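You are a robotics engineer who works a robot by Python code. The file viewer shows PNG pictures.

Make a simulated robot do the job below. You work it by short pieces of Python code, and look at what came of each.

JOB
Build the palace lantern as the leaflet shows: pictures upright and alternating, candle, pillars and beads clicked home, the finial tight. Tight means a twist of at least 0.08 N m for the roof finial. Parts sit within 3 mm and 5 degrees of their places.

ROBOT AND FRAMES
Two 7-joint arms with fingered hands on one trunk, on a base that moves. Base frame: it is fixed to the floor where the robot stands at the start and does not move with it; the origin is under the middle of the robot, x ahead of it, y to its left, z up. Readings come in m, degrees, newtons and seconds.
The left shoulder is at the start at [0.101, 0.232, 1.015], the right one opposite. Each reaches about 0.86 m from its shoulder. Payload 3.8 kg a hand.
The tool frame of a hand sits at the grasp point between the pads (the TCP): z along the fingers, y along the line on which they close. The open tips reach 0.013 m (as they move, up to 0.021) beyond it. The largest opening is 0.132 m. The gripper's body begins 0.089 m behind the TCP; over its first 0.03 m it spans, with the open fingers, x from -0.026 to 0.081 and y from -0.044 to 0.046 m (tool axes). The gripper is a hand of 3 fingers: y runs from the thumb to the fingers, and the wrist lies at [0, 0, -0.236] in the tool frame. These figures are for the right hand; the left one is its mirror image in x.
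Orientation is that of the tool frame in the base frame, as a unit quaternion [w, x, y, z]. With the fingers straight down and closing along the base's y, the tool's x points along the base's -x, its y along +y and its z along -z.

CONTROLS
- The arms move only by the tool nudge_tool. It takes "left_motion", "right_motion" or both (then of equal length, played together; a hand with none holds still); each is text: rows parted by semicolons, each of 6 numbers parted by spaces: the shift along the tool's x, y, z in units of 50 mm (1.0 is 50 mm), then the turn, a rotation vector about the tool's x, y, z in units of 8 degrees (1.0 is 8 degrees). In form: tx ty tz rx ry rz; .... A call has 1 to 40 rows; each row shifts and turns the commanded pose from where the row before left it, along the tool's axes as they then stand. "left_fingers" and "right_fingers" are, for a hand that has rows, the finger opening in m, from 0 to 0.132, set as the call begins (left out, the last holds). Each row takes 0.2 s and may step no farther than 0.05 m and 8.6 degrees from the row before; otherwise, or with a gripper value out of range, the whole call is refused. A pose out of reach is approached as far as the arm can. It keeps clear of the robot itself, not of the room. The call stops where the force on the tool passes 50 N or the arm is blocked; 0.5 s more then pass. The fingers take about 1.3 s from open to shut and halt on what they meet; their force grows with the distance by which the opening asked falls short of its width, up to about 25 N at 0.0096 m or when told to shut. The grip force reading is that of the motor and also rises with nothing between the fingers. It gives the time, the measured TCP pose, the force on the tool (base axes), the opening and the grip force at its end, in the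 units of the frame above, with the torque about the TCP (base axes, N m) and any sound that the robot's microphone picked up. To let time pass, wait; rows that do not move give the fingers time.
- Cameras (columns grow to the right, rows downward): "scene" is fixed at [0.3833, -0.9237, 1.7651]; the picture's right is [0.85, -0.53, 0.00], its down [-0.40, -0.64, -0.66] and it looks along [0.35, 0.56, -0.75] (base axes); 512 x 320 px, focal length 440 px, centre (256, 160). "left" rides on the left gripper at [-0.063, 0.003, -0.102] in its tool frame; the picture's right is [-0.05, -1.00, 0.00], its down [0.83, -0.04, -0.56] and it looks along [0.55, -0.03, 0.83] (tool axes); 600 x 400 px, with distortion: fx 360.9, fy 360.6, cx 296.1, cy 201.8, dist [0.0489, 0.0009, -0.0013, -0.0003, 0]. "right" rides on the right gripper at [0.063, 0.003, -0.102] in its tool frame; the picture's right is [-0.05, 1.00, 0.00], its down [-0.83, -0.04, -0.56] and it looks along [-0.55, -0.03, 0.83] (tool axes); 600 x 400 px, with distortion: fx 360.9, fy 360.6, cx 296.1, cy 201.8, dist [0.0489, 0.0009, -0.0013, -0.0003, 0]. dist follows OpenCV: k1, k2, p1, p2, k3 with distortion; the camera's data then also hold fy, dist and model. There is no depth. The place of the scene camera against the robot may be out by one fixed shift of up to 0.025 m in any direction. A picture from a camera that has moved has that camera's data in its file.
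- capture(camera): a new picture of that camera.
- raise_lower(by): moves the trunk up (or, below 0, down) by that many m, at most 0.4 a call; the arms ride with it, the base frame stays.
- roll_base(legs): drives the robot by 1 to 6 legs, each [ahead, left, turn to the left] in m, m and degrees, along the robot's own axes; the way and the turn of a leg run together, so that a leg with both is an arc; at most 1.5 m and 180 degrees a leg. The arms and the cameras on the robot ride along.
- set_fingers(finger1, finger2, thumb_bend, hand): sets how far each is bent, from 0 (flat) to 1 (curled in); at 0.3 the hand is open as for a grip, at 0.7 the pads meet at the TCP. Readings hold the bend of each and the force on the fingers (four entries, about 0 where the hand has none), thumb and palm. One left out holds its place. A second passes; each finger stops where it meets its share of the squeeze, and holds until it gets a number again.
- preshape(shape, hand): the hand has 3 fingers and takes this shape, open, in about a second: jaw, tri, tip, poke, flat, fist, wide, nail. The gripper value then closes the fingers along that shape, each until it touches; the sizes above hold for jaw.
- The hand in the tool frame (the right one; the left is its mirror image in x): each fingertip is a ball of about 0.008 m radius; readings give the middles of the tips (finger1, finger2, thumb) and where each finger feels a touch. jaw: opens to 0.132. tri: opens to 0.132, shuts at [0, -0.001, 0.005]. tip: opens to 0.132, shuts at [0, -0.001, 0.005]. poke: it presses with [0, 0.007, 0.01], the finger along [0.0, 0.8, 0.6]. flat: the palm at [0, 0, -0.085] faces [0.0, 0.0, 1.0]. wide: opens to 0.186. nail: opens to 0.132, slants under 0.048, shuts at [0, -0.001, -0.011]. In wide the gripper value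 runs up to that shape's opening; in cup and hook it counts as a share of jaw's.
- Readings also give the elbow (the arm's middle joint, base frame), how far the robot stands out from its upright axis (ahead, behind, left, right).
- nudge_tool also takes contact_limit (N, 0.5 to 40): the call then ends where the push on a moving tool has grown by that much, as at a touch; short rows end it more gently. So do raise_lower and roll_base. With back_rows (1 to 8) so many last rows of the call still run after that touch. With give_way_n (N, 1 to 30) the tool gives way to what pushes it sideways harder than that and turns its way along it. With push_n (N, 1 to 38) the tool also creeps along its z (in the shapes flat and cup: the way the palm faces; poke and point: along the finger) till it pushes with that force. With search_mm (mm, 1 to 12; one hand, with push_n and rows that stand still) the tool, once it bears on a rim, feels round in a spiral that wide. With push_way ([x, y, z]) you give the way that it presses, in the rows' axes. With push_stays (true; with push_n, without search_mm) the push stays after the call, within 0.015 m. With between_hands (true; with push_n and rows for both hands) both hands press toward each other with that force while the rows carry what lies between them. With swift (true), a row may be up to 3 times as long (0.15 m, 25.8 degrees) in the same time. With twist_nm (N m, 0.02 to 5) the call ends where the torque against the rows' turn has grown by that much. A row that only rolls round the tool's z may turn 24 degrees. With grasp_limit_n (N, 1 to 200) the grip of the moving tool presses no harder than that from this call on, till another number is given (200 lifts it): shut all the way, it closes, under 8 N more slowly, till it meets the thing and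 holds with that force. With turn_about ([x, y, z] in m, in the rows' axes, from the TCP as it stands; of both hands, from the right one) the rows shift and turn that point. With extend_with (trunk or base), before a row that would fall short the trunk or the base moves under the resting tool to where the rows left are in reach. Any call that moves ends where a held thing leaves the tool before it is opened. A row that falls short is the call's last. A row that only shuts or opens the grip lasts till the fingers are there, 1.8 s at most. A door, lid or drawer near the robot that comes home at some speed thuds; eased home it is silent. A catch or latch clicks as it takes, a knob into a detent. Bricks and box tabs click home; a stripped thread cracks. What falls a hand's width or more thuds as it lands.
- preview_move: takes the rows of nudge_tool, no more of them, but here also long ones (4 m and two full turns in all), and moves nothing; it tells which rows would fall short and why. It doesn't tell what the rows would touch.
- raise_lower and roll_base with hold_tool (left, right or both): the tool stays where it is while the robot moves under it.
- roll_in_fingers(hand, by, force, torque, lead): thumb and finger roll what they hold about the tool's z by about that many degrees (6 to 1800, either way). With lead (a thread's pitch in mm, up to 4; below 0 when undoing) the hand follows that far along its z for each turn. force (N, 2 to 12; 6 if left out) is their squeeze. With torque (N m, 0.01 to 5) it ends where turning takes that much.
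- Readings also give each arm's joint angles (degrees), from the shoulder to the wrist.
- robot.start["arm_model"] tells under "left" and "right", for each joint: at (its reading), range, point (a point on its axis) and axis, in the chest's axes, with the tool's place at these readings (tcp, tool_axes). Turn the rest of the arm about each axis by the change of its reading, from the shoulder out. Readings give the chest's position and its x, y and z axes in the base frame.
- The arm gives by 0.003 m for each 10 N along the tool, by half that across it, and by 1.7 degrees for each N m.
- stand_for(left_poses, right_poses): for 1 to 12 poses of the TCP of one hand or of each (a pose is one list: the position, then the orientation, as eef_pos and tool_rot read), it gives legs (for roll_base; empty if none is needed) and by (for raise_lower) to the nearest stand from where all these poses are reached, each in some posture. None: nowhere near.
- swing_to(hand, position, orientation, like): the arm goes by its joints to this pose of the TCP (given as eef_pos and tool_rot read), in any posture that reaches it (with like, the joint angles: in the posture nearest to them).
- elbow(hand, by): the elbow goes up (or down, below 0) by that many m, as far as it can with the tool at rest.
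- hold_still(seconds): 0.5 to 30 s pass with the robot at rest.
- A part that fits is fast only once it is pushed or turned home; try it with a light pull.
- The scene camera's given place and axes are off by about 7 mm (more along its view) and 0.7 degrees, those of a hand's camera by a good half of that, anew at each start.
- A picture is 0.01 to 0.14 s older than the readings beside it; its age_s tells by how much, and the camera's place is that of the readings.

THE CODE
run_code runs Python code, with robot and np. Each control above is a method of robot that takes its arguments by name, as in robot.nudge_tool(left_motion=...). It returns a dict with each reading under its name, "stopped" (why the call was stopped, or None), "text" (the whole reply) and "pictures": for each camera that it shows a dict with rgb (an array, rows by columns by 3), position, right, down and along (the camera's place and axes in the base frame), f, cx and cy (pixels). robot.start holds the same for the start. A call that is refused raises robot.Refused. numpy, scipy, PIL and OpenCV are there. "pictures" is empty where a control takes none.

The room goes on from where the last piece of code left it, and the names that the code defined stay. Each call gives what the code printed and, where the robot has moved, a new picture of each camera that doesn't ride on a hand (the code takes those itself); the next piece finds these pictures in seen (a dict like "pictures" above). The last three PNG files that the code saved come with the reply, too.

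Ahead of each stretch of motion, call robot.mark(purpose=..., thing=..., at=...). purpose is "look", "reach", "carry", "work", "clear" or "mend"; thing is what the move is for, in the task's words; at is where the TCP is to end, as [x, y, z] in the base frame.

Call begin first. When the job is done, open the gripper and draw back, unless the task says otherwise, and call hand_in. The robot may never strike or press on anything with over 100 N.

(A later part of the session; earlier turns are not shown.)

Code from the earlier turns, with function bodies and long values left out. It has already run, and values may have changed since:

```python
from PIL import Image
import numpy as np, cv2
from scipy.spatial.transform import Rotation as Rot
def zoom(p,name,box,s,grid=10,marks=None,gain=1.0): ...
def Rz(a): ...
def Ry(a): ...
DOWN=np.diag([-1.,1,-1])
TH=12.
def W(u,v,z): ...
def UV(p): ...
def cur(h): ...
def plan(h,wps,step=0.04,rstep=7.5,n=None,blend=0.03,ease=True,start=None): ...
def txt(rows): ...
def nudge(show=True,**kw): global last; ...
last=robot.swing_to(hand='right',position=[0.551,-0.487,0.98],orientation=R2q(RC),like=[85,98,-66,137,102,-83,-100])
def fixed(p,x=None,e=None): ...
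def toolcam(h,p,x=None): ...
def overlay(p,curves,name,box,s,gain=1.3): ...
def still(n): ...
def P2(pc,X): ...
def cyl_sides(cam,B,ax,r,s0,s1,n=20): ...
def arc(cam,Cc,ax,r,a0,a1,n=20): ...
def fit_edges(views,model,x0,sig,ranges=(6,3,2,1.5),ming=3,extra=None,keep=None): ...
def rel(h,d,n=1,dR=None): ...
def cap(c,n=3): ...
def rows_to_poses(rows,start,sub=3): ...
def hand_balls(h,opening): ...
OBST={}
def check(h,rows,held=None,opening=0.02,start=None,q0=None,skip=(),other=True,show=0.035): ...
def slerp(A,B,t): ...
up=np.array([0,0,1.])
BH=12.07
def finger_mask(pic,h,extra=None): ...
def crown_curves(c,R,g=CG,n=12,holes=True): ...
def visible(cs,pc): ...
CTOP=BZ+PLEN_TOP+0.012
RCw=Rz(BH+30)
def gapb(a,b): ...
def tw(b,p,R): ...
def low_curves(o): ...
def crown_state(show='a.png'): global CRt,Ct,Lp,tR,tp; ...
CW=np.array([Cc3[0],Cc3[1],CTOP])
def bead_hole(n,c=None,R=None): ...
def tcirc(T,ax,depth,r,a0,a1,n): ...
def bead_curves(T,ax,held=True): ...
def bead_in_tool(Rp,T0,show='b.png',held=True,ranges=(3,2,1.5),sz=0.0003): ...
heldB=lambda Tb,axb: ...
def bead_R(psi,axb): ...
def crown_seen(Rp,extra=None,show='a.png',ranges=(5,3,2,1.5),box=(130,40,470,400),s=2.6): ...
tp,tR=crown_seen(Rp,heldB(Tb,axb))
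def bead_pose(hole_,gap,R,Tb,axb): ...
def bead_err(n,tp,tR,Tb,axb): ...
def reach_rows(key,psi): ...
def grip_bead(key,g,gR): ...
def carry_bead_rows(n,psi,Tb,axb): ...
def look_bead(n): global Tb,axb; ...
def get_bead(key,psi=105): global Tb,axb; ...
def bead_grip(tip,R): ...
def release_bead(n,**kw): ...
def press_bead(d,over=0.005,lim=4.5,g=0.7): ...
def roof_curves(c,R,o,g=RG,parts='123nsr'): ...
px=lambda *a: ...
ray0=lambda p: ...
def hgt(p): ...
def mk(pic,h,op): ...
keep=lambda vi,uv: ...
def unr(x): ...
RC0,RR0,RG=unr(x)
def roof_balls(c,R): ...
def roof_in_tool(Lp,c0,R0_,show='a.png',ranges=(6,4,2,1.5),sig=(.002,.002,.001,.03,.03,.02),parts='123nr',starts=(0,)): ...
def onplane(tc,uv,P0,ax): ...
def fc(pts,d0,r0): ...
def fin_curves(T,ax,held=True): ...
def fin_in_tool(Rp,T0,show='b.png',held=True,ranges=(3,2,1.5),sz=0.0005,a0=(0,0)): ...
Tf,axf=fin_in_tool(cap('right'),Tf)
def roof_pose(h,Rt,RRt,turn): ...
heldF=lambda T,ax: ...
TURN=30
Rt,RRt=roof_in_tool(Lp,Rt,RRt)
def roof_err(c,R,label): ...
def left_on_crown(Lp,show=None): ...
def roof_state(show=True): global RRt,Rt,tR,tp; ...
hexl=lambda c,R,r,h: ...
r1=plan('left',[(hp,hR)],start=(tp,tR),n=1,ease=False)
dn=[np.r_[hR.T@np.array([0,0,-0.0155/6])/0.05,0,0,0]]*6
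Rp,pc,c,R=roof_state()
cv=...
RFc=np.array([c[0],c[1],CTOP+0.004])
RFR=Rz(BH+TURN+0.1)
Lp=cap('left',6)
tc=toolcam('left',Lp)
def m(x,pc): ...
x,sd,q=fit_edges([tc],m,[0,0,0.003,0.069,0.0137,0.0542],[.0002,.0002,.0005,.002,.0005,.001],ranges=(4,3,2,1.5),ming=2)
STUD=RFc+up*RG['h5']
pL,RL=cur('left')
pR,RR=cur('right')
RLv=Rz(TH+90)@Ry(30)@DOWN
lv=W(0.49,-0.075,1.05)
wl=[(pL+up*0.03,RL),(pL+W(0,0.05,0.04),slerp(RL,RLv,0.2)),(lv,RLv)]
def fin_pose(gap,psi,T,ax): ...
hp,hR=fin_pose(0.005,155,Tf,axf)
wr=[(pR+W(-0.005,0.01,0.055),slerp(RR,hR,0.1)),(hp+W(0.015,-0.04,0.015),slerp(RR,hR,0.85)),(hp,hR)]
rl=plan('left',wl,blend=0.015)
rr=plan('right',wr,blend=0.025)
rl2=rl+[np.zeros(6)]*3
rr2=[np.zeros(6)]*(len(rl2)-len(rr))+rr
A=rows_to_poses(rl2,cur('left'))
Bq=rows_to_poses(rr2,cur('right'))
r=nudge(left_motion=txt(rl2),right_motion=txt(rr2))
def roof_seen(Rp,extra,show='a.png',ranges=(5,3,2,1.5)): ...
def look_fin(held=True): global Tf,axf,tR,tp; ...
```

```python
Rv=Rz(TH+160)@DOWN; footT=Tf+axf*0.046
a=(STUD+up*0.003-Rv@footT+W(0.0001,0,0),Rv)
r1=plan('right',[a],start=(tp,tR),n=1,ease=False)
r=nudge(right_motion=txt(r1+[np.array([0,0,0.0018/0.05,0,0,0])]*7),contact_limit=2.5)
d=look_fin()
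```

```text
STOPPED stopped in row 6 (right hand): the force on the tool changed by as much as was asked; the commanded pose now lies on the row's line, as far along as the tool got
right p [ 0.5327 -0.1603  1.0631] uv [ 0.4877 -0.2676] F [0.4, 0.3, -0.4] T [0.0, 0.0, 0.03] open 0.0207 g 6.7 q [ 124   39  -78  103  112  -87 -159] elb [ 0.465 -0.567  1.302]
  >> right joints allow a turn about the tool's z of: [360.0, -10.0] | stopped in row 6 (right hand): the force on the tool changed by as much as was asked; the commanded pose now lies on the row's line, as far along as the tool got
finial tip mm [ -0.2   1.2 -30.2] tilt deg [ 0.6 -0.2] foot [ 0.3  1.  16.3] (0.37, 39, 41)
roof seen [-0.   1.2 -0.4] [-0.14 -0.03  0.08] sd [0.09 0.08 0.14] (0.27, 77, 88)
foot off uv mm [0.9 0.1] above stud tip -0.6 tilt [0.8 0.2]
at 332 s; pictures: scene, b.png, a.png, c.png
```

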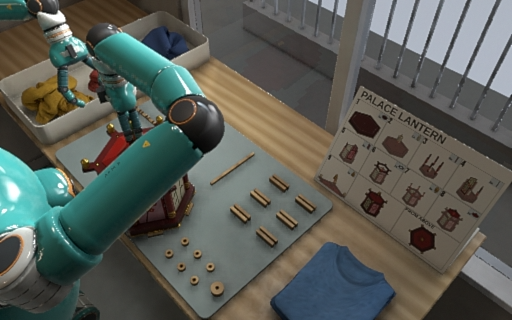

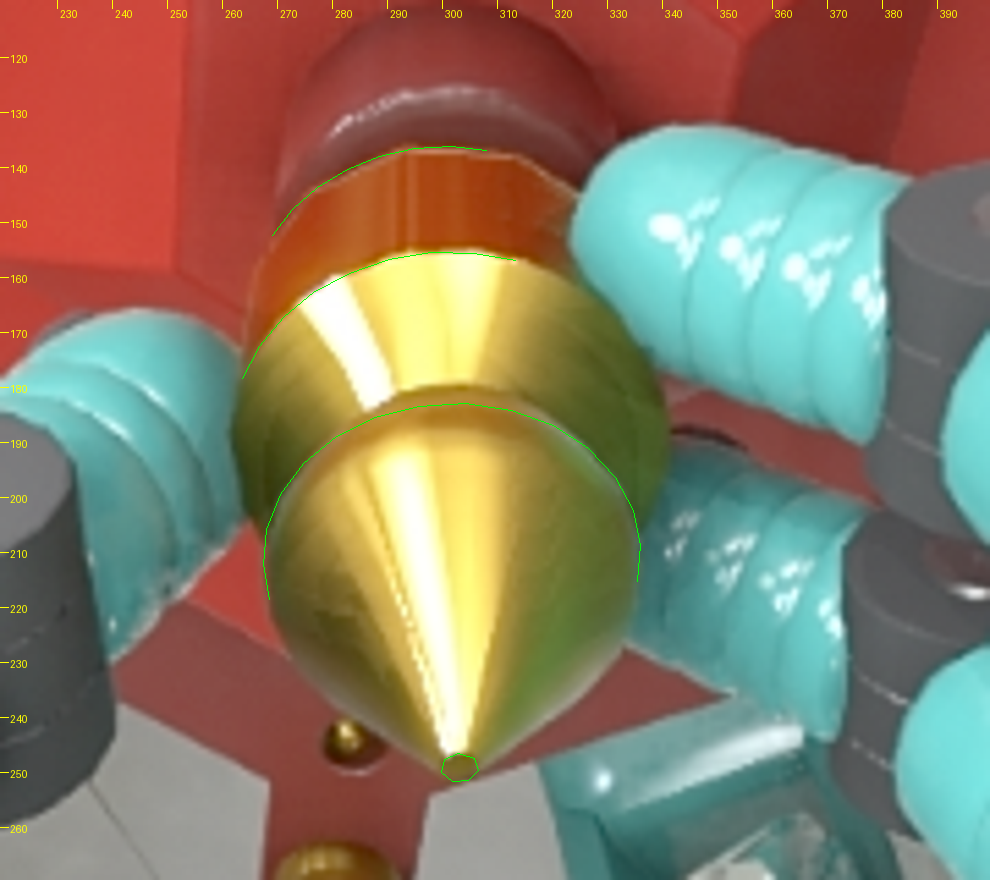

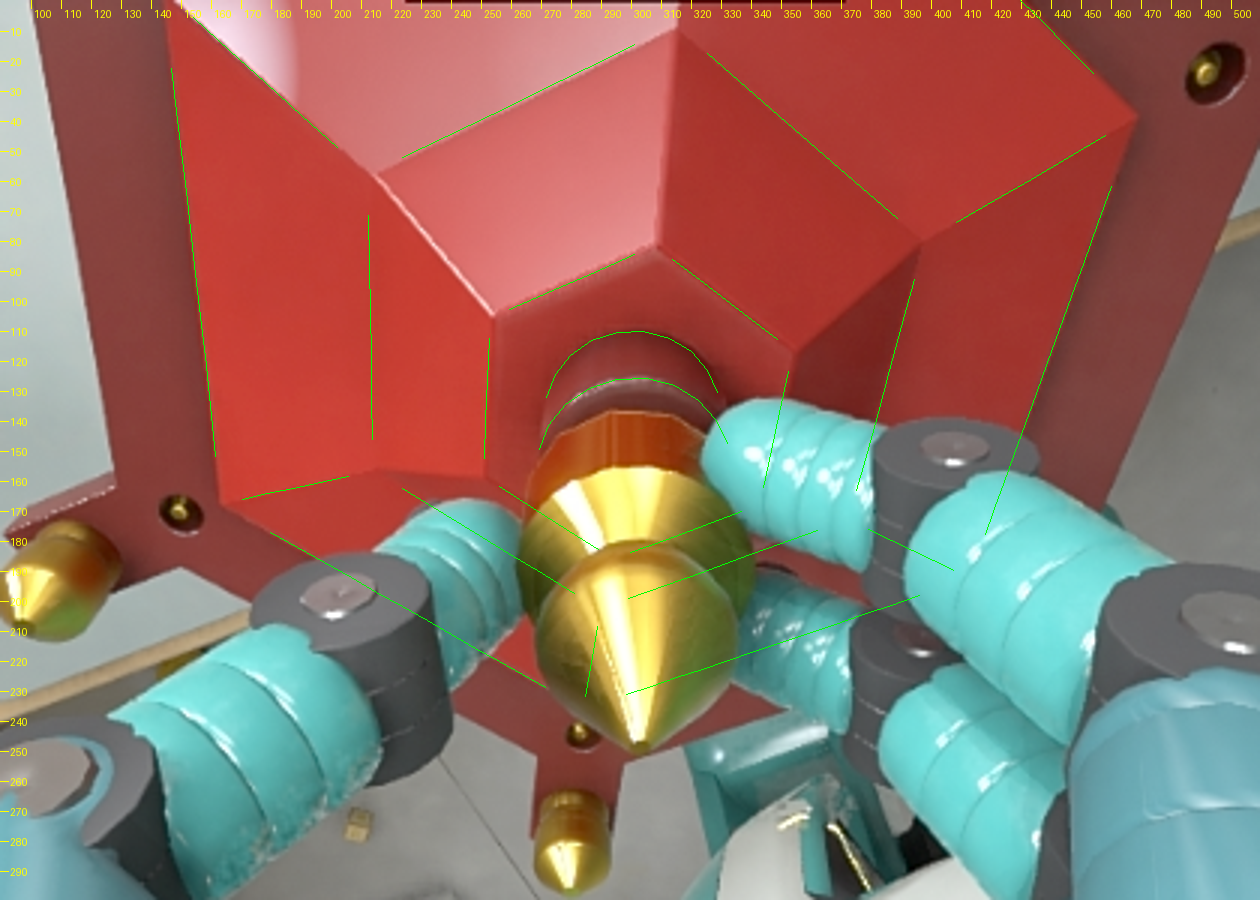

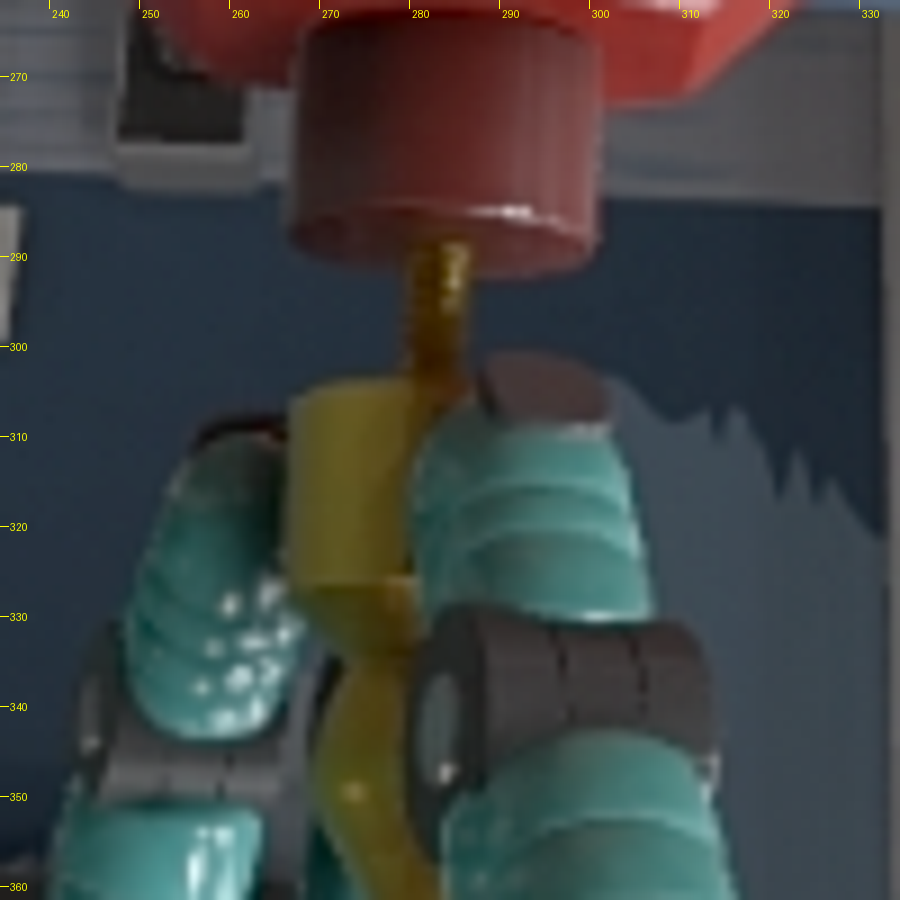

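```python
r=nudge(right_motion=txt(rel('right',W(-0.0009,0,0.0003),1)+[np.zeros(6)]+[np.array([0,0,0.0012/0.05,0,0,0])]*6),contact_limit=2.5)
d=look_fin()
```

```text
STOPPED stopped in row 5 (right hand): the force on the tool changed by as much as was asked; the commanded pose now lies on the row's line, as far along as the tool got
right p [ 0.5324 -0.1606  1.0629] uv [ 0.4874 -0.2678] F [0.4, -0.6, 0.7] T [0.03, 0.02, -0.02] open 0.0207 g 7.3 q [ 124   39  -78  104  112  -87 -159] elb [ 0.463 -0.565  1.298]
  >> right joints allow a turn about the tool's z of: [360.0, -10.0] | stopped in row 5 (right hand): the force on the tool changed by as much as was asked; the commanded pose now lies on the row's line, as far along as the tool got
finial tip mm [ -0.2   1.1 -30.2] tilt deg [ 0.5 -0.1] foot [ 0.2  1.  16.3] (0.38, 39, 41)
roof seen [-0.2  1.3 -0.3] [-0.1  -0.06  0.04] sd [0.09 0.09 0.14] (0.28, 79, 88)
foot off uv mm [0.7 0. ] above stud tip -0.8 tilt [0.8 0.1]
at 334 s; pictures: scene, b.png, a.png, c.png
```

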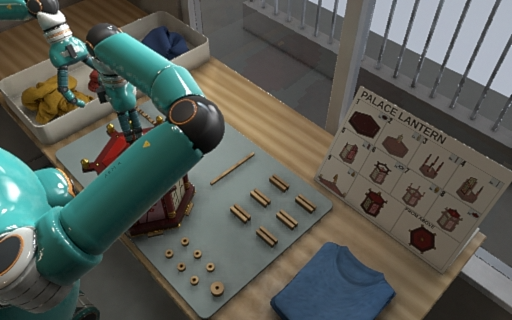

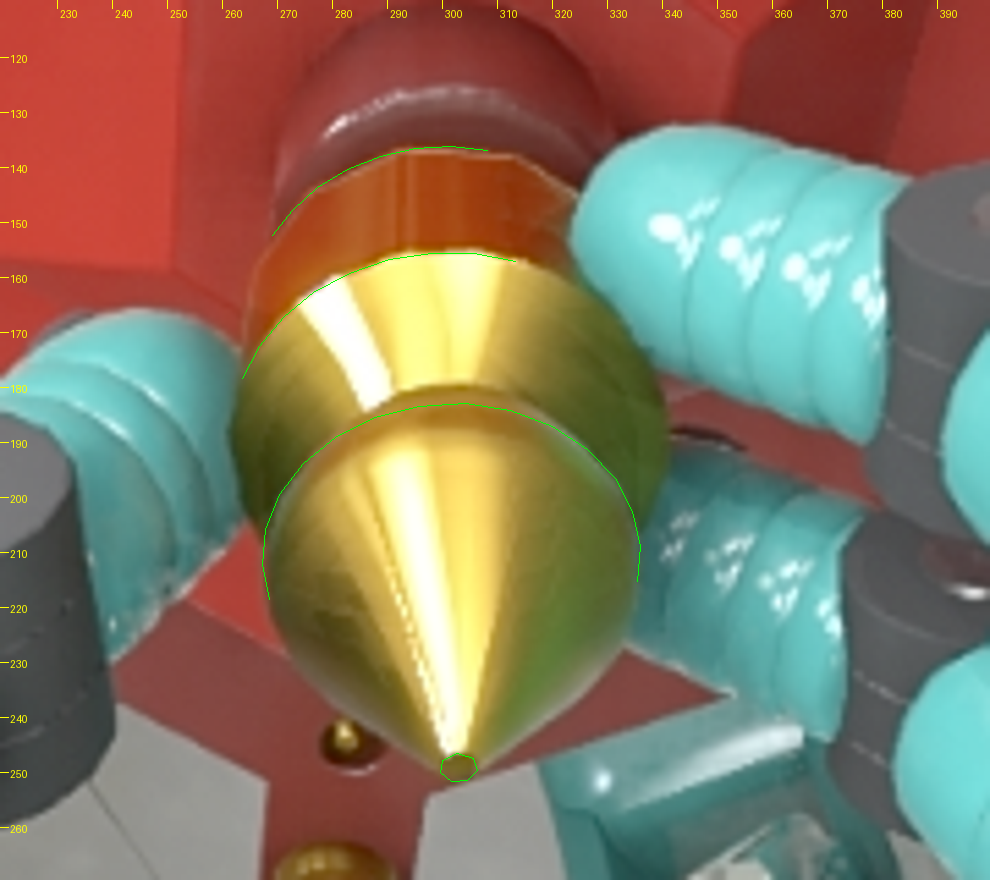

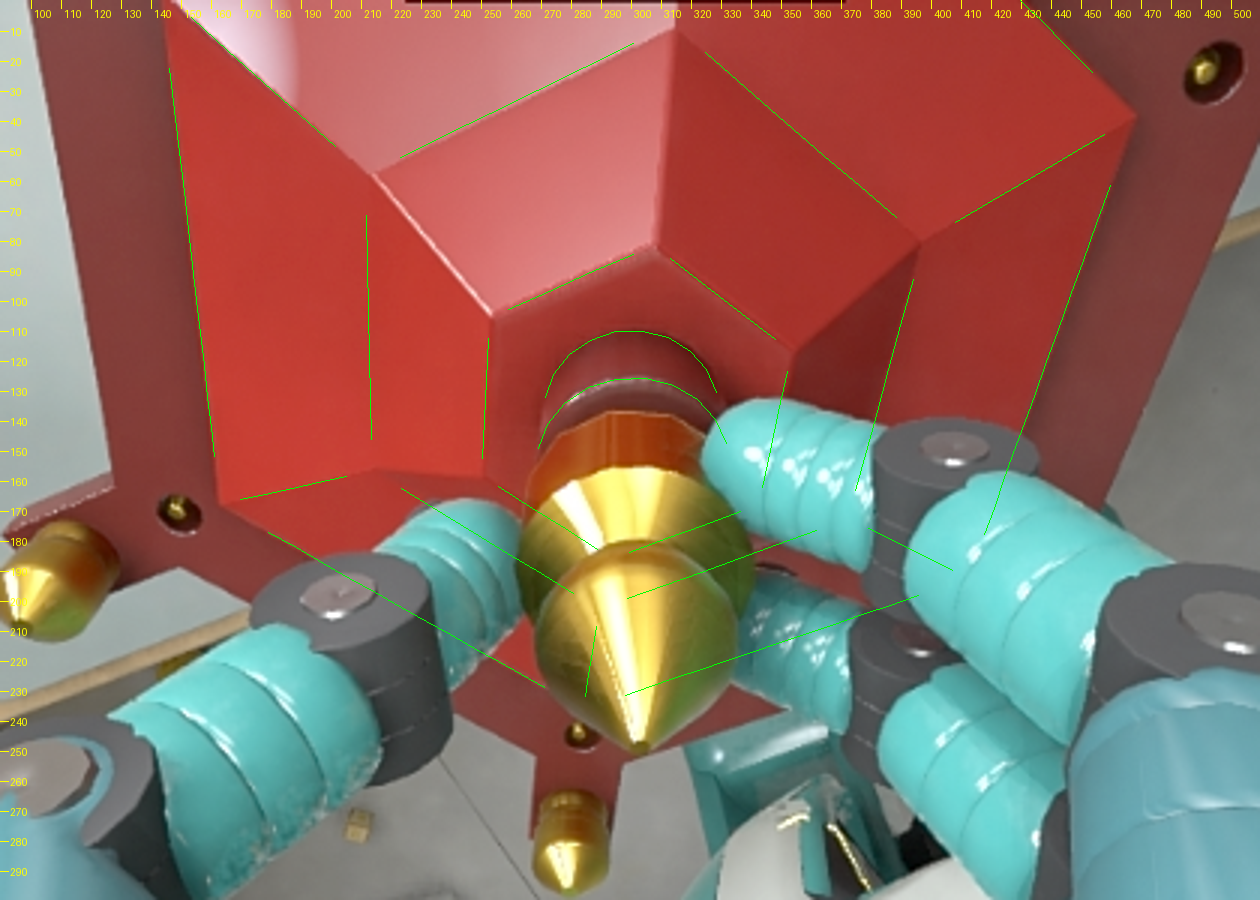

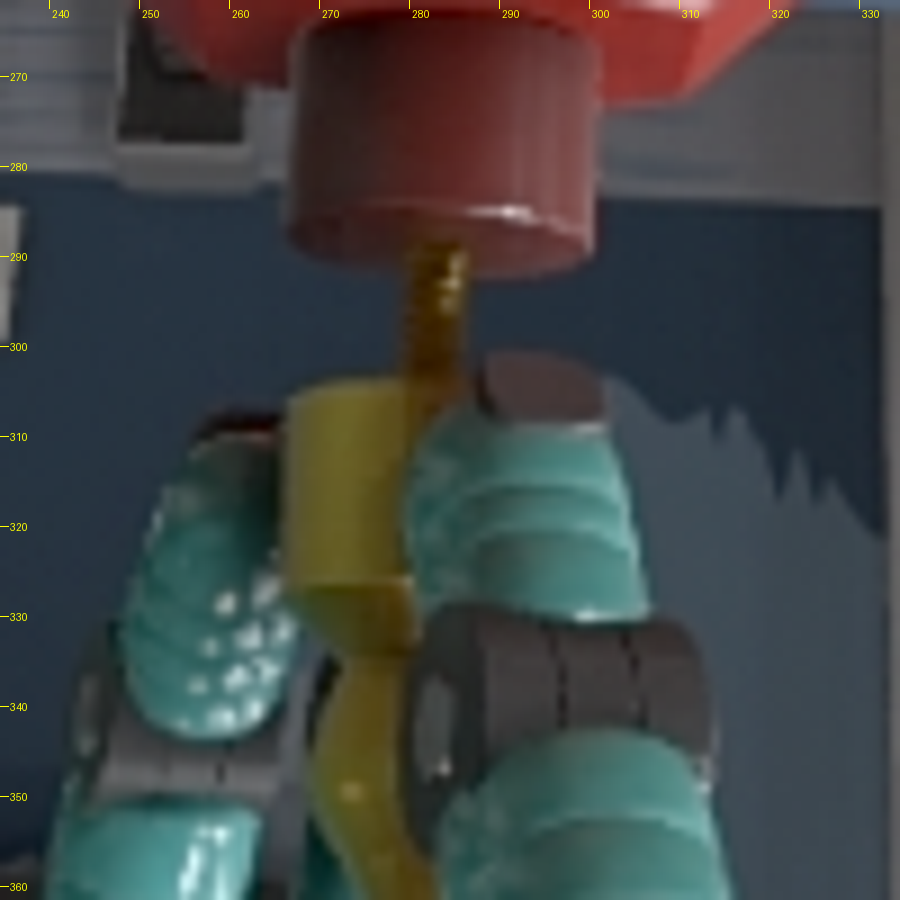

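```python
robot.mark(purpose='work',thing='finial',at=(cur('right')[0]-up*0.013).tolist())
z0=cur('right')[0][2]
def spin(deg,step=20):
    n=int(np.ceil(abs(deg)/step)); return '; '.join(['0 0 0 0 0 %.4f'%(deg/n/8)]*n)
r=nudge(right_motion=spin(320),push_n=3,turn_about=[0.0002,0.001,0.016],twist_nm=0.1)
print(round((z0-cur('right')[0][2])*1000,1)); print(r['text'][-400:])
def side(name='c.png'):
    Lp=cap('left',5); zoom(Lp,name,(233,260,333,360),9,gain=1.4); return Lp
side()
Rp=cap('right',4); Tf,axf=fin_in_tool(Rp,Tf,ranges=(2,1.5),sz=0.0005,a0=axf[:2]); Image.fromarray(Rp['rgb']).resize((900,600),Image.BICUBIC).save('a.png')
```

```text
right p [ 0.5297 -0.159   1.0486] uv [ 0.4851 -0.2657] F [-2.8, -0.4, 1.8] T [-0.01, -0.04, -0.01] open 0.0207 g 7.3 q [ 152   36 -114  104  138  -60  143] elb [ 0.388 -0.518  1.414]
  >> right joints allow a turn about the tool's z of: [50.0, -340.0]
14.3
14.5, 104.1, 138.3, -60.2, 142.8]
right_elbow: [0.4875, -0.4255, 1.4139]
right joints allow a turn about the tool's z of: [50.0, -340.0]
trunk travel left (down, up): [-0.451, 0.03]
robot x, y, heading: [0.1747, -0.2653, 12.2]
stands out: [0.457, 0.28, 0.609, 0.3]
chest position: [0.1826, -0.2623, 1.1557]
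chest axes: [[0.9451, 0.2024, -0.2564], [-0.2095, 0.9778, -0.0001], [0.2507, 0.0538, 0.9666]]
finial tip mm [ -1.5   0.6 -30.7] tilt deg [1.3 0.3] foot [-0.4  0.8 15.7] (0.39, 36, 41)
at 337 s; pictures: scene, c.png, b.png, a.png
```

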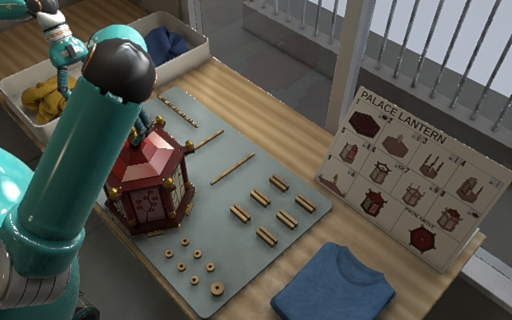

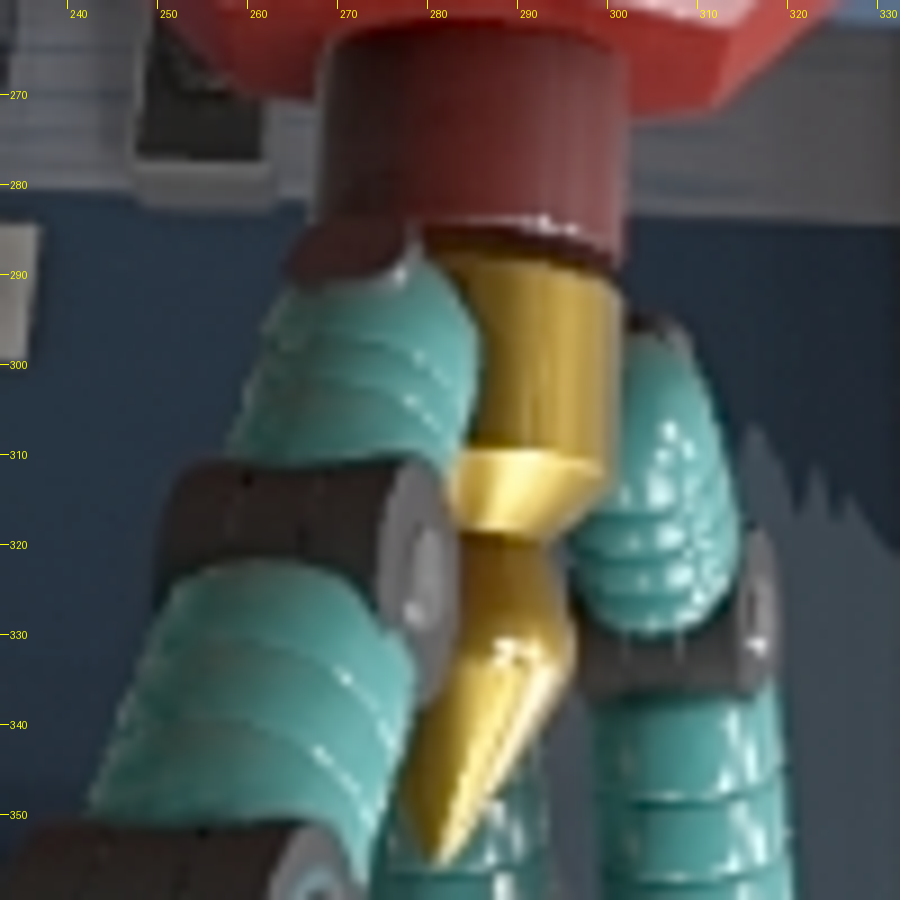

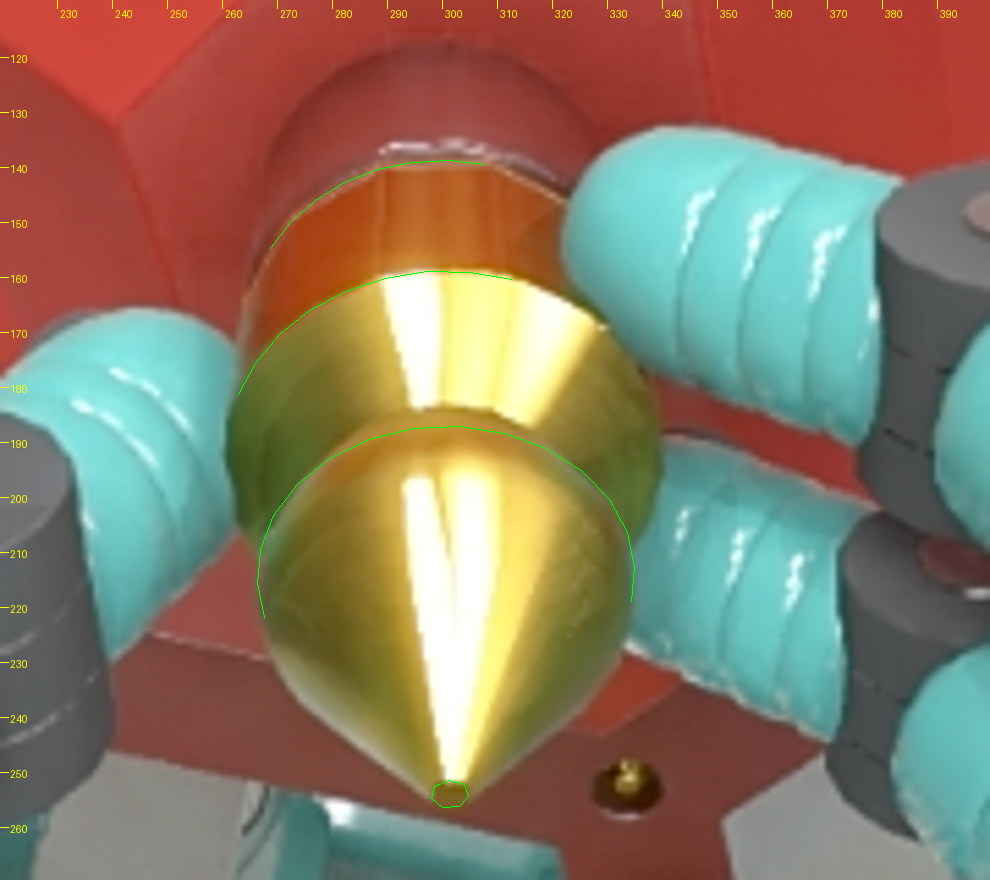

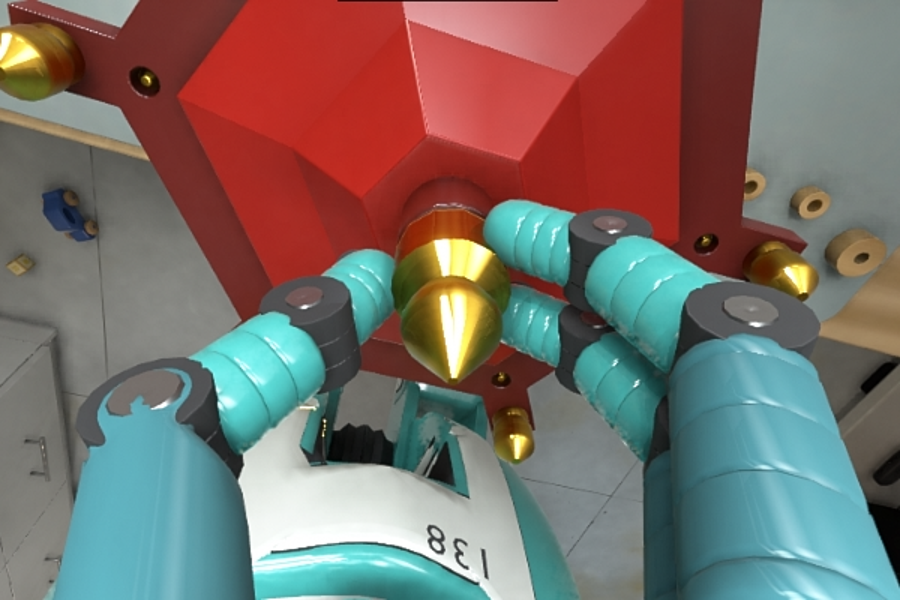

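```python
r=nudge(right_motion=still(1),right_fingers=0.036)
side('c.png')
r=nudge(right_motion=spin(-300,23.5),turn_about=[0.0002,0.001,0.016])
Rp=cap('right',4); Tf2,ax2=fin_in_tool(Rp,np.array([0,0.001,-0.0305]),held=False,ranges=(6,4,2,1.5),sz=0.001)
side('a.png')
```

```text
right p [ 0.5298 -0.1591  1.0486] uv [ 0.4851 -0.2658] F [0.0, -0.2, 0.4] T [0.05, -0.02, -0.01] open 0.0357 g 0.0 q [ 152   36 -114  104  138  -60  143] elb [ 0.388 -0.518  1.414]
  >> right joints allow a turn about the tool's z of: [50.0, -340.0]
right p [ 0.532  -0.1603  1.0486] uv [ 0.487  -0.2674] F [0.3, 0.4, 0.1] T [-0.01, 0.01, 0.01] open 0.036 g 0.1 q [ 116   37  -70  104  106  -94 -136] elb [ 0.48  -0.565  1.258]
  >> right joints allow a turn about the tool's z of: [350.0, -40.0]
finial tip mm [ -1.9   0.6 -32.4] tilt deg [ 1.1 -0.4] foot [-0.9  0.3 14.1] (0.37, 47, 52)
at 342 s; pictures: scene, c.png, b.png, a.png
```

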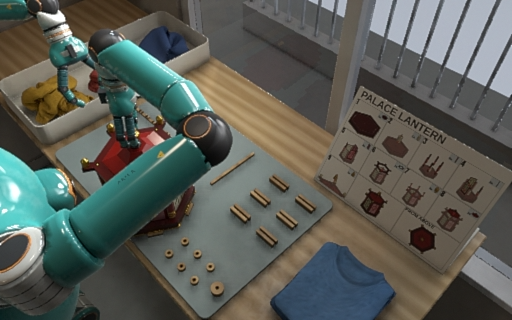

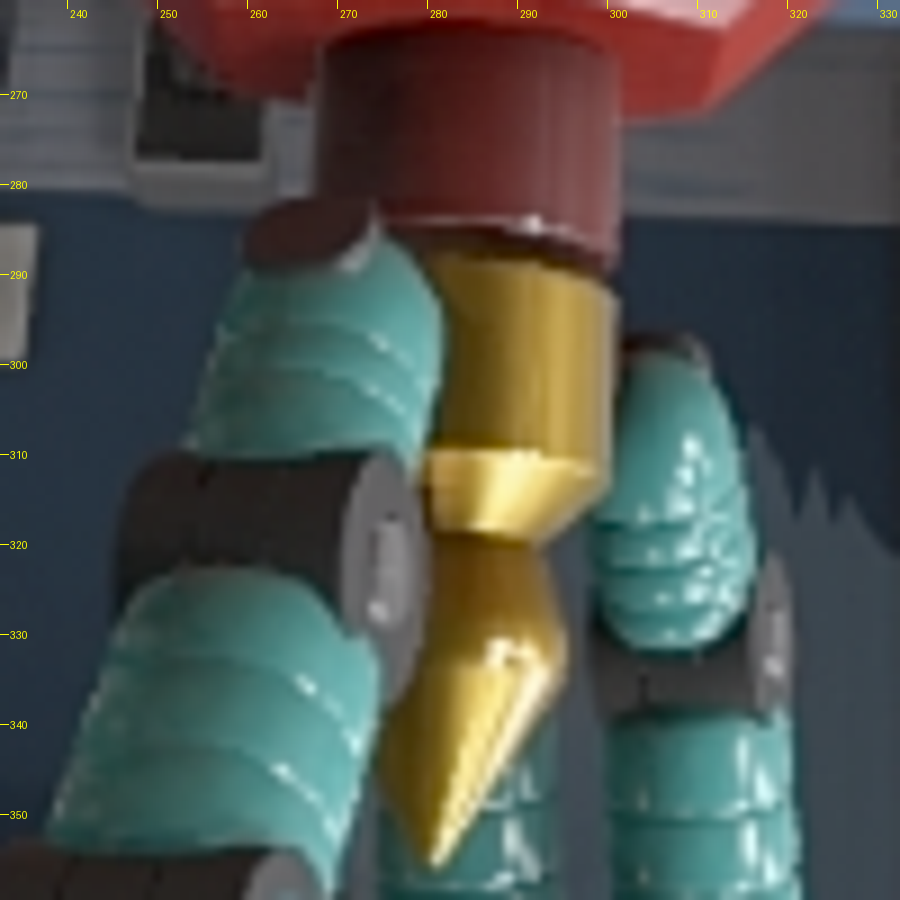

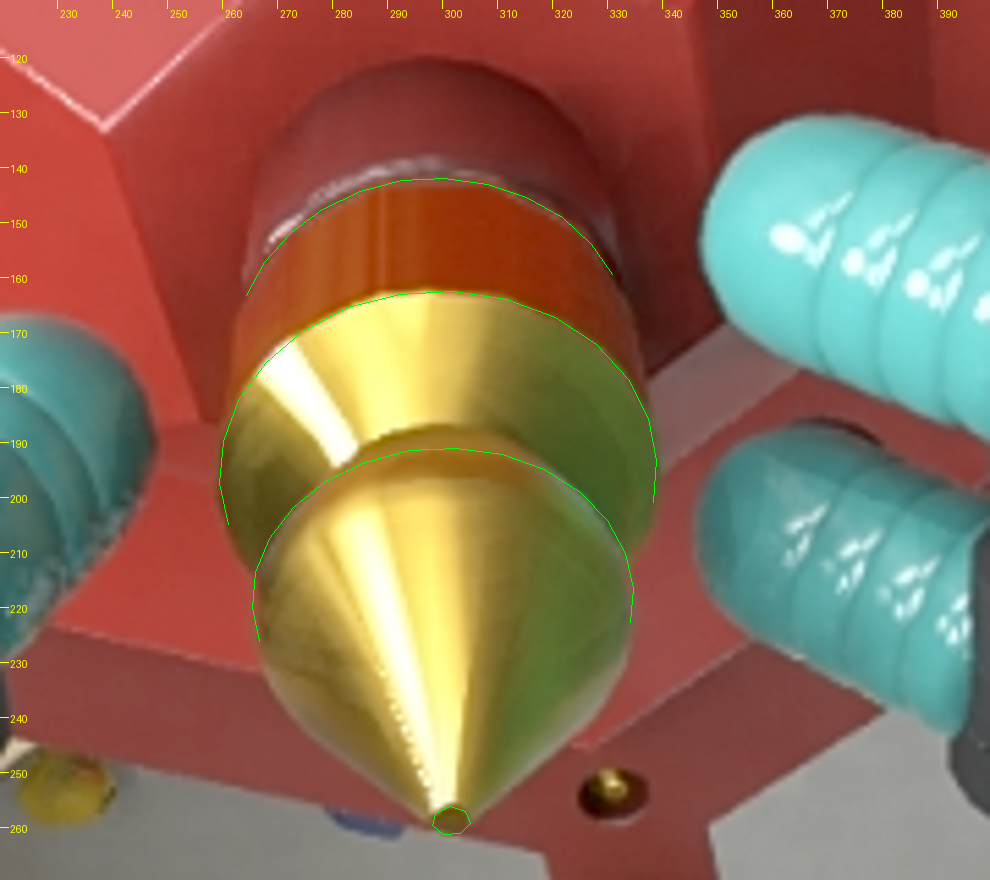

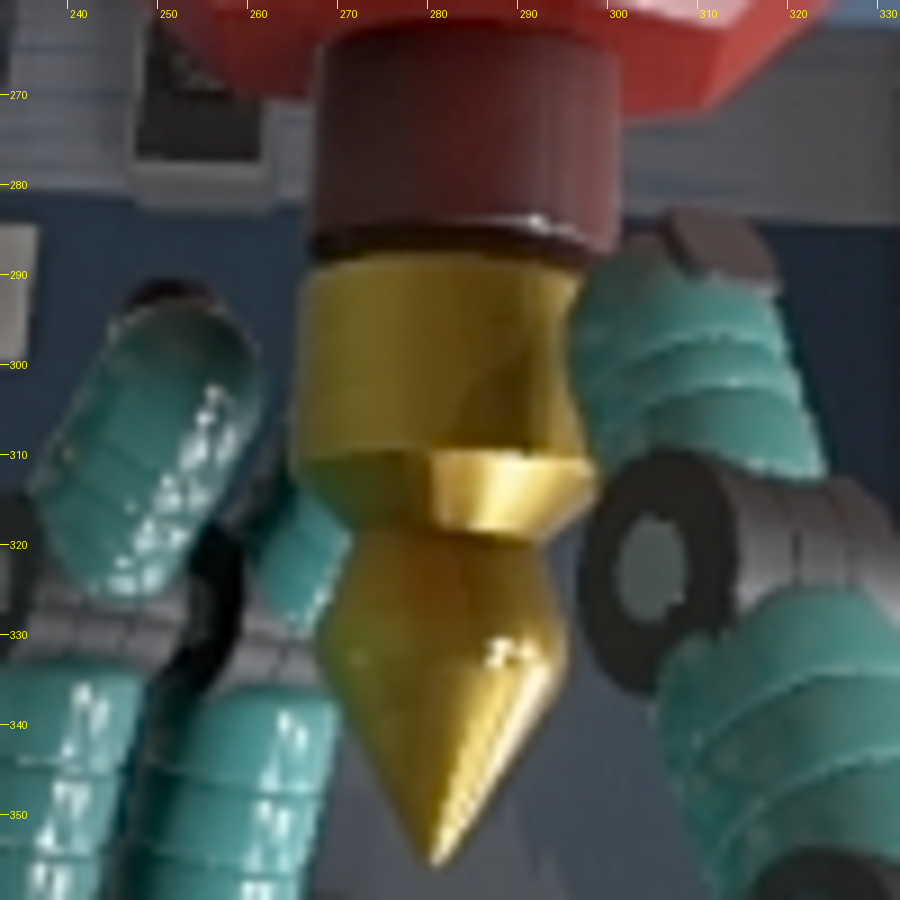

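```python
r=nudge(right_motion=txt([np.array([-0.0005,-0.0004,0,0,0,0])/0.05]),right_fingers=0.036,show=False) if False else None
r=nudge(right_motion=still(2),right_fingers=0.0,grasp_limit_n=5); print(last['right_finger forces'])
Rp=cap('right',4); Tf,axf=fin_in_tool(Rp,Tf2,ranges=(3,2,1.5),sz=0.0002,show=None); fo=Tf+axf*0.036
z0=cur('right')[0][2]; R_a=cur('right')[1]
r=nudge(right_motion=spin(280,18),push_n=2,turn_about=[float(fo[0]),float(fo[1]),0.005],twist_nm=0.08)
print(round((z0-cur('right')[0][2])*1000,1),Rot.from_matrix(R_a.T@cur('right')[1]).as_rotvec(degrees=True))
side('c.png'); Rp=cap('right',4); Image.fromarray(Rp['rgb']).resize((900,600),Image.BICUBIC).save('a.png')
```

```text
right p [ 0.5321 -0.1605  1.0487] uv [ 0.4871 -0.2676] F [0.8, 0.1, 0.1] T [0.0, 0.0, 0.02] open 0.0189 g 4.7 q [ 116   37  -70  104  106  -94 -136] elb [ 0.48  -0.565  1.258]
  >> right joints allow a turn about the tool's z of: [350.0, -40.0]
[2.2, 2.4, 0.1, 0.0, 5.1, 0.0]
finial tip mm [ -2.1   1.1 -32.2] tilt deg [ 1.8 -0.1] foot [-0.6  1.  14.3] (0.46, 36, 41)
right p [ 0.5304 -0.1589  1.0481] uv [ 0.4858 -0.2657] F [-0.2, -0.1, 0.9] T [0.01, 0.0, 0.0] open 0.0182 g 4.8 q [135  40 -94 105 121 -74 136] elb [ 0.438 -0.554  1.35 ]
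  >> right joints allow a turn about the tool's z of: [70.0, -320.0]
0.6 [  0.263   -0.3679 -80.2246]
at 347 s; pictures: scene, c.png, a.png
```

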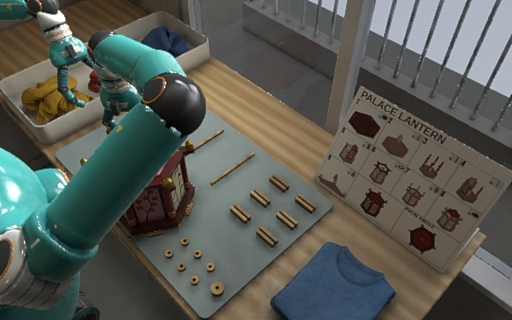

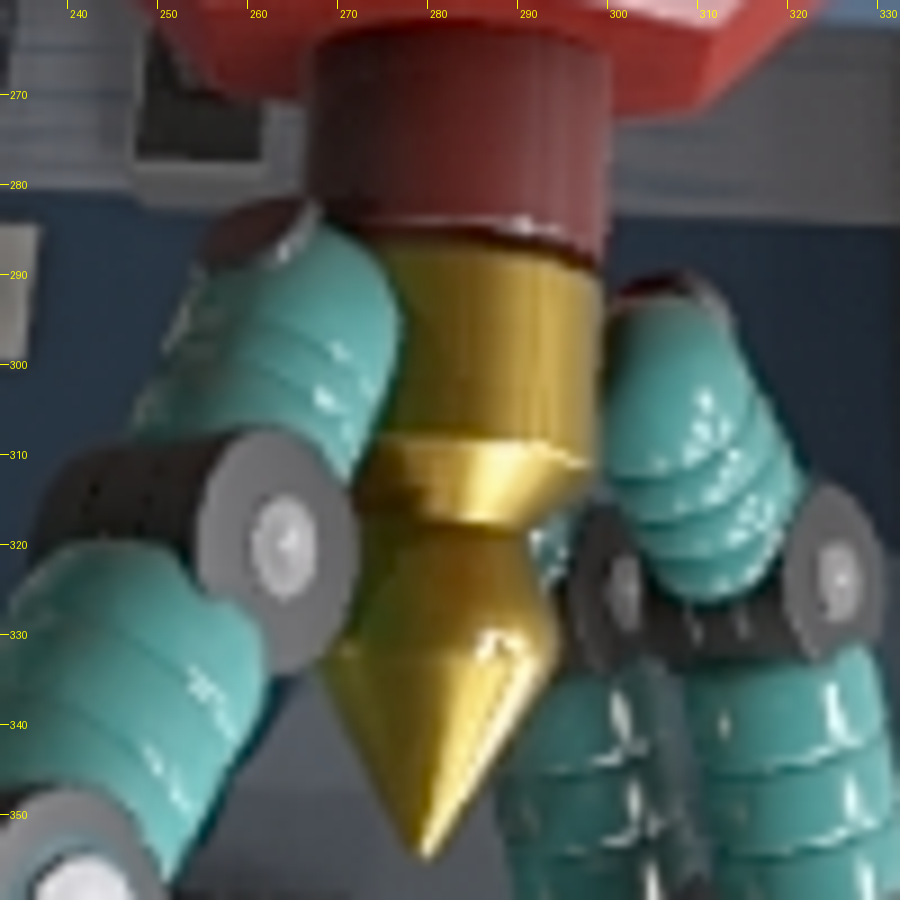

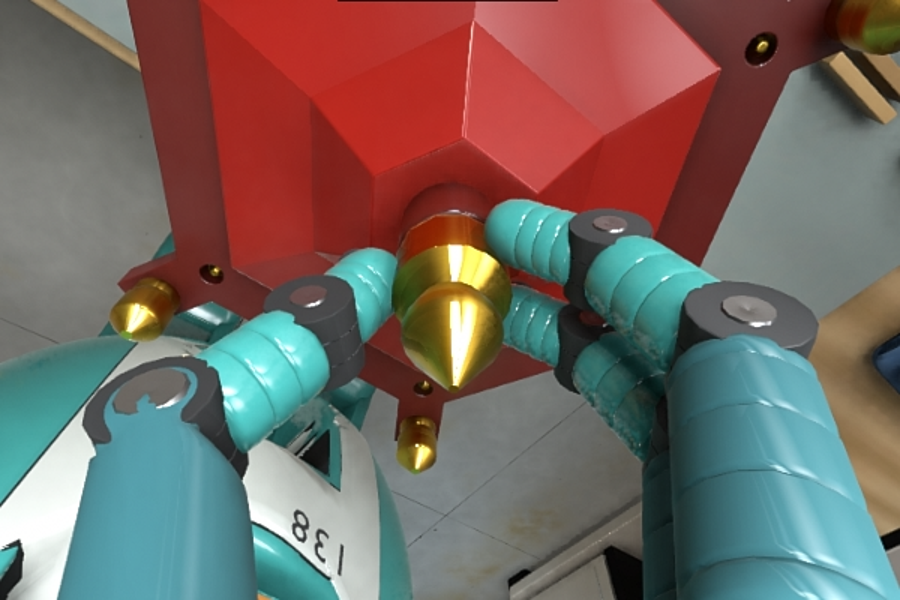

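```python
def gap_px(Lp):
    a=np.asarray(Lp['rgb']).astype(float); col=a[276:316,279:286].mean(1); return col[:,1].round(0)
def stroke(back,fwd,step=18,tw_=0.08,lim=5):
    global Tf,axf
    nudge(right_motion=still(1),right_fingers=0.034,show=False)
    nudge(right_motion=spin(-back,23.5),turn_about=[0,0.001,0.005],show=False)
    T2,a2=fin_in_tool(cap('right',3),np.array([-0.001,0.001,-0.0315]),held=False,ranges=(6,4,2,1.5),sz=0.001,show=None); f=T2+a2*0.036
    assert abs(f[0])<0.003 and abs(f[1]-0.001)<0.003,f
    nudge(right_motion=still(2),right_fingers=0.0,grasp_limit_n=lim,show=False); print(last['right_finger forces'])
    Tf,axf=fin_in_tool(cap('right',3),T2,ranges=(3,2,1.5),sz=0.0002,show=None); fo=Tf+axf*0.036
    z0=cur('right')[0][2]; R_a=cur('right')[1]
    r=nudge(right_motion=spin(fwd,step),push_n=2,turn_about=[float(fo[0]),float(fo[1]),0.005],twist_nm=tw_)
    print('sank',round((z0-cur('right')[0][2])*1000,1),'turned',round(Rot.from_matrix(R_a.T@cur('right')[1]).as_rotvec(degrees=True)[2]%360))
    print(gap_px(side('c.png'))); return r
print(gap_px(cap('left',5)))
r=stroke(290,290)
```

```text
[ 14.  15.  15.  15.  16.  16.  15.  17.  38.   7.  11.  25.  38.  38.  38.  38.  39.  40.  39.  37.  36.  37.  37.  37.  37.  38.  35.  36.  36.  37.  37.
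  35.  55.  98.  94.  99.  99. 104.  97.  98.]
finial tip mm [ -2.7   1.4 -33.4] tilt deg [ 1.5 -0.3] foot [-1.6  1.2 13.1] (0.36, 48, 52)
[1.8, 3.0, 0.0, 0.0, 4.9, 0.1]
finial tip mm [ -2.8   1.5 -33.3] tilt deg [ 1.4 -0.3] foot [-1.6  1.3 13.1] (0.32, 35, 41)
right p [ 0.5311 -0.1576  1.0455] uv [ 0.4867 -0.2646] F [0.6, -1.3, 1.3] T [-0.02, 0.01, 0.01] open 0.0173 g 4.5 q [125  39 -82 104 113 -83 140] elb [ 0.461 -0.559  1.307]
  >> right joints allow a turn about the tool's z of: [70.0, -320.0]
sank 2.6 turned 290
[ 15.  15.  15.  15.  15.  15.  14.  17.  36.  10.  25.  40.  40.  39.  38.  37.  38.  37.  36.  35.  36.  36.  37.  37.  38.  38.  38.  38.  39.  39.  38.
  59. 104. 103. 100. 107. 108. 110. 108. 115.]
at 356 s; pictures: scene, c.png
```

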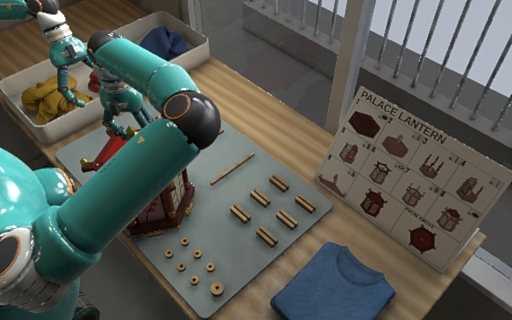

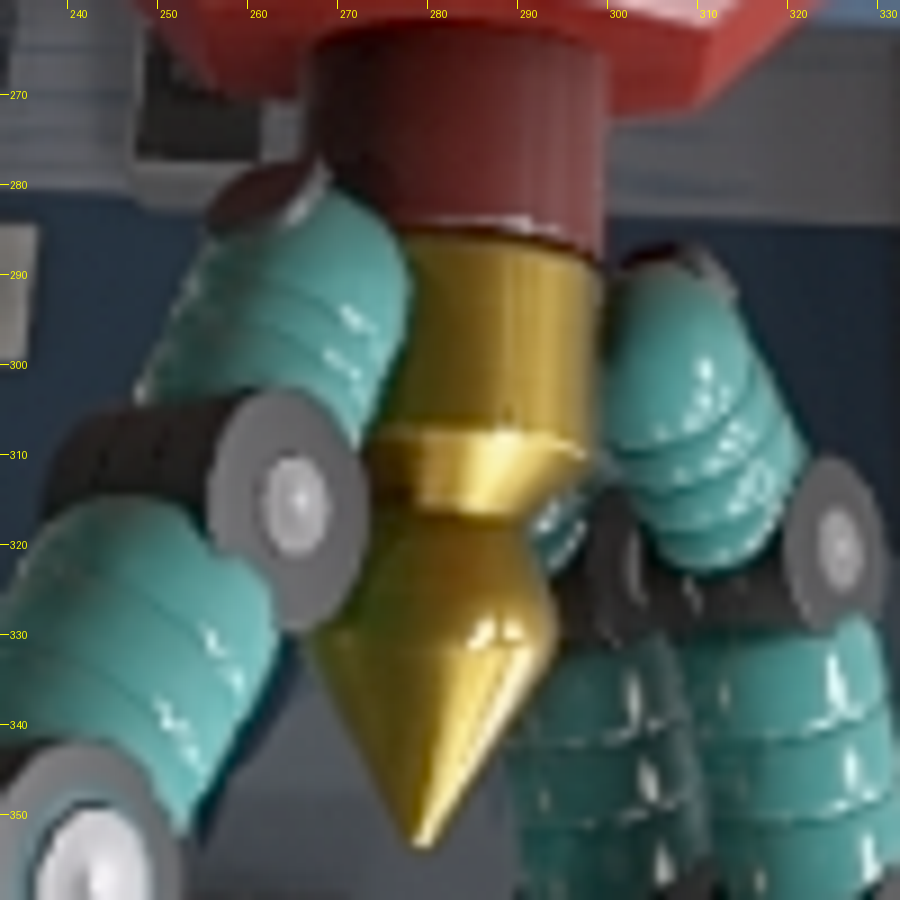

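```python
def spin_rows(deg,shift=(0,0,0),step=23.5):
    return spin(deg,step)
nudge(right_motion=still(1),right_fingers=0.034,show=False)
T2,a2=fin_in_tool(cap('right',3),np.array([-0.0015,0.001,-0.0355]),held=False,ranges=(6,4,2,1.5),sz=0.001,show=None); f=T2+a2*0.036
nudge(right_motion='%.4f %.4f -0.07 0 0 0; '%((f[0]+0.0003)*0.5/0.05,(f[1]-0.001)*0.5/0.05)+spin(-290,23.5),turn_about=[0,0.001,0.005])
T2,a2=fin_in_tool(cap('right',3),np.array([-0.001,0.001,-0.032]),held=False,ranges=(6,4,2,1.5),sz=0.001,show='b.png'); f=T2+a2*0.036
assert abs(f[0])<0.003 and abs(f[1]-0.001)<0.003,f
nudge(right_motion=still(2),right_fingers=0.0,grasp_limit_n=5.5,show=False); print(last['right_finger forces'])
Tf,axf=fin_in_tool(cap('right',3),T2,ranges=(3,2,1.5),sz=0.0002,show=None); fo=Tf+axf*0.036
z0=cur('right')[0][2]; R_a=cur('right')[1]
r=nudge(right_motion=spin(295,15),push_n=1.2,turn_about=[float(fo[0]),float(fo[1]),0.005],twist_nm=0.08)
print('sank',round((z0-cur('right')[0][2])*1000,1),'turned',round(Rot.from_matrix(R_a.T@cur('right')[1]).as_rotvec(degrees=True)[2]%360))
print(gap_px(side('c.png')))
```

```text
finial tip mm [ -2.9   2.1 -35.2] tilt deg [-0.2 -0.2] foot [-3.   2.  11.3] (0.52, 43, 52)
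right p [ 0.5305 -0.159   1.0476] uv [ 0.4858 -0.2658] F [0.2, 0.6, -0.3] T [-0.01, -0.01, -0.01] open 0.0348 g 0.0 q [ 108   33  -60  104  100 -102 -144] elb [ 0.49  -0.557  1.217]
  >> right joints allow a turn about the tool's z of: [360.0, -20.0]
finial tip mm [ -0.7   1.2 -31.7] tilt deg [ 0.4 -0.2] foot [-0.4  1.  14.8] (0.33, 47, 52)
[2.4, 1.4, 0.1, 0.1, 3.0, 0.0]
finial tip mm [ -2.8   1.  -29.5] tilt deg [ 2.9 -0.6] foot [-0.4  0.5 16.9] (0.28, 38, 41)
right p [ 0.53   -0.1582  1.0481] uv [ 0.4855 -0.2649] F [0.3, -2.7, -0.2] T [-0.06, 0.0, 0.04] open 0.0196 g 5.7 q [122  38 -78 104 111 -86 147] elb [ 0.466 -0.564  1.292]
  >> right joints allow a turn about the tool's z of: [60.0, -320.0]
sank -0.7 turned 295
[16. 16. 16. 17. 17. 17. 16. 17. 39. 13. 43. 43. 42. 43. 43. 43. 43. 41. 40. 39. 39. 39. 39. 39. 38. 38. 39. 39. 40. 38. 45. 99. 92. 93. 93. 95. 94. 99. 99.
 93.]
at 367 s; pictures: scene, b.png, c.png
```

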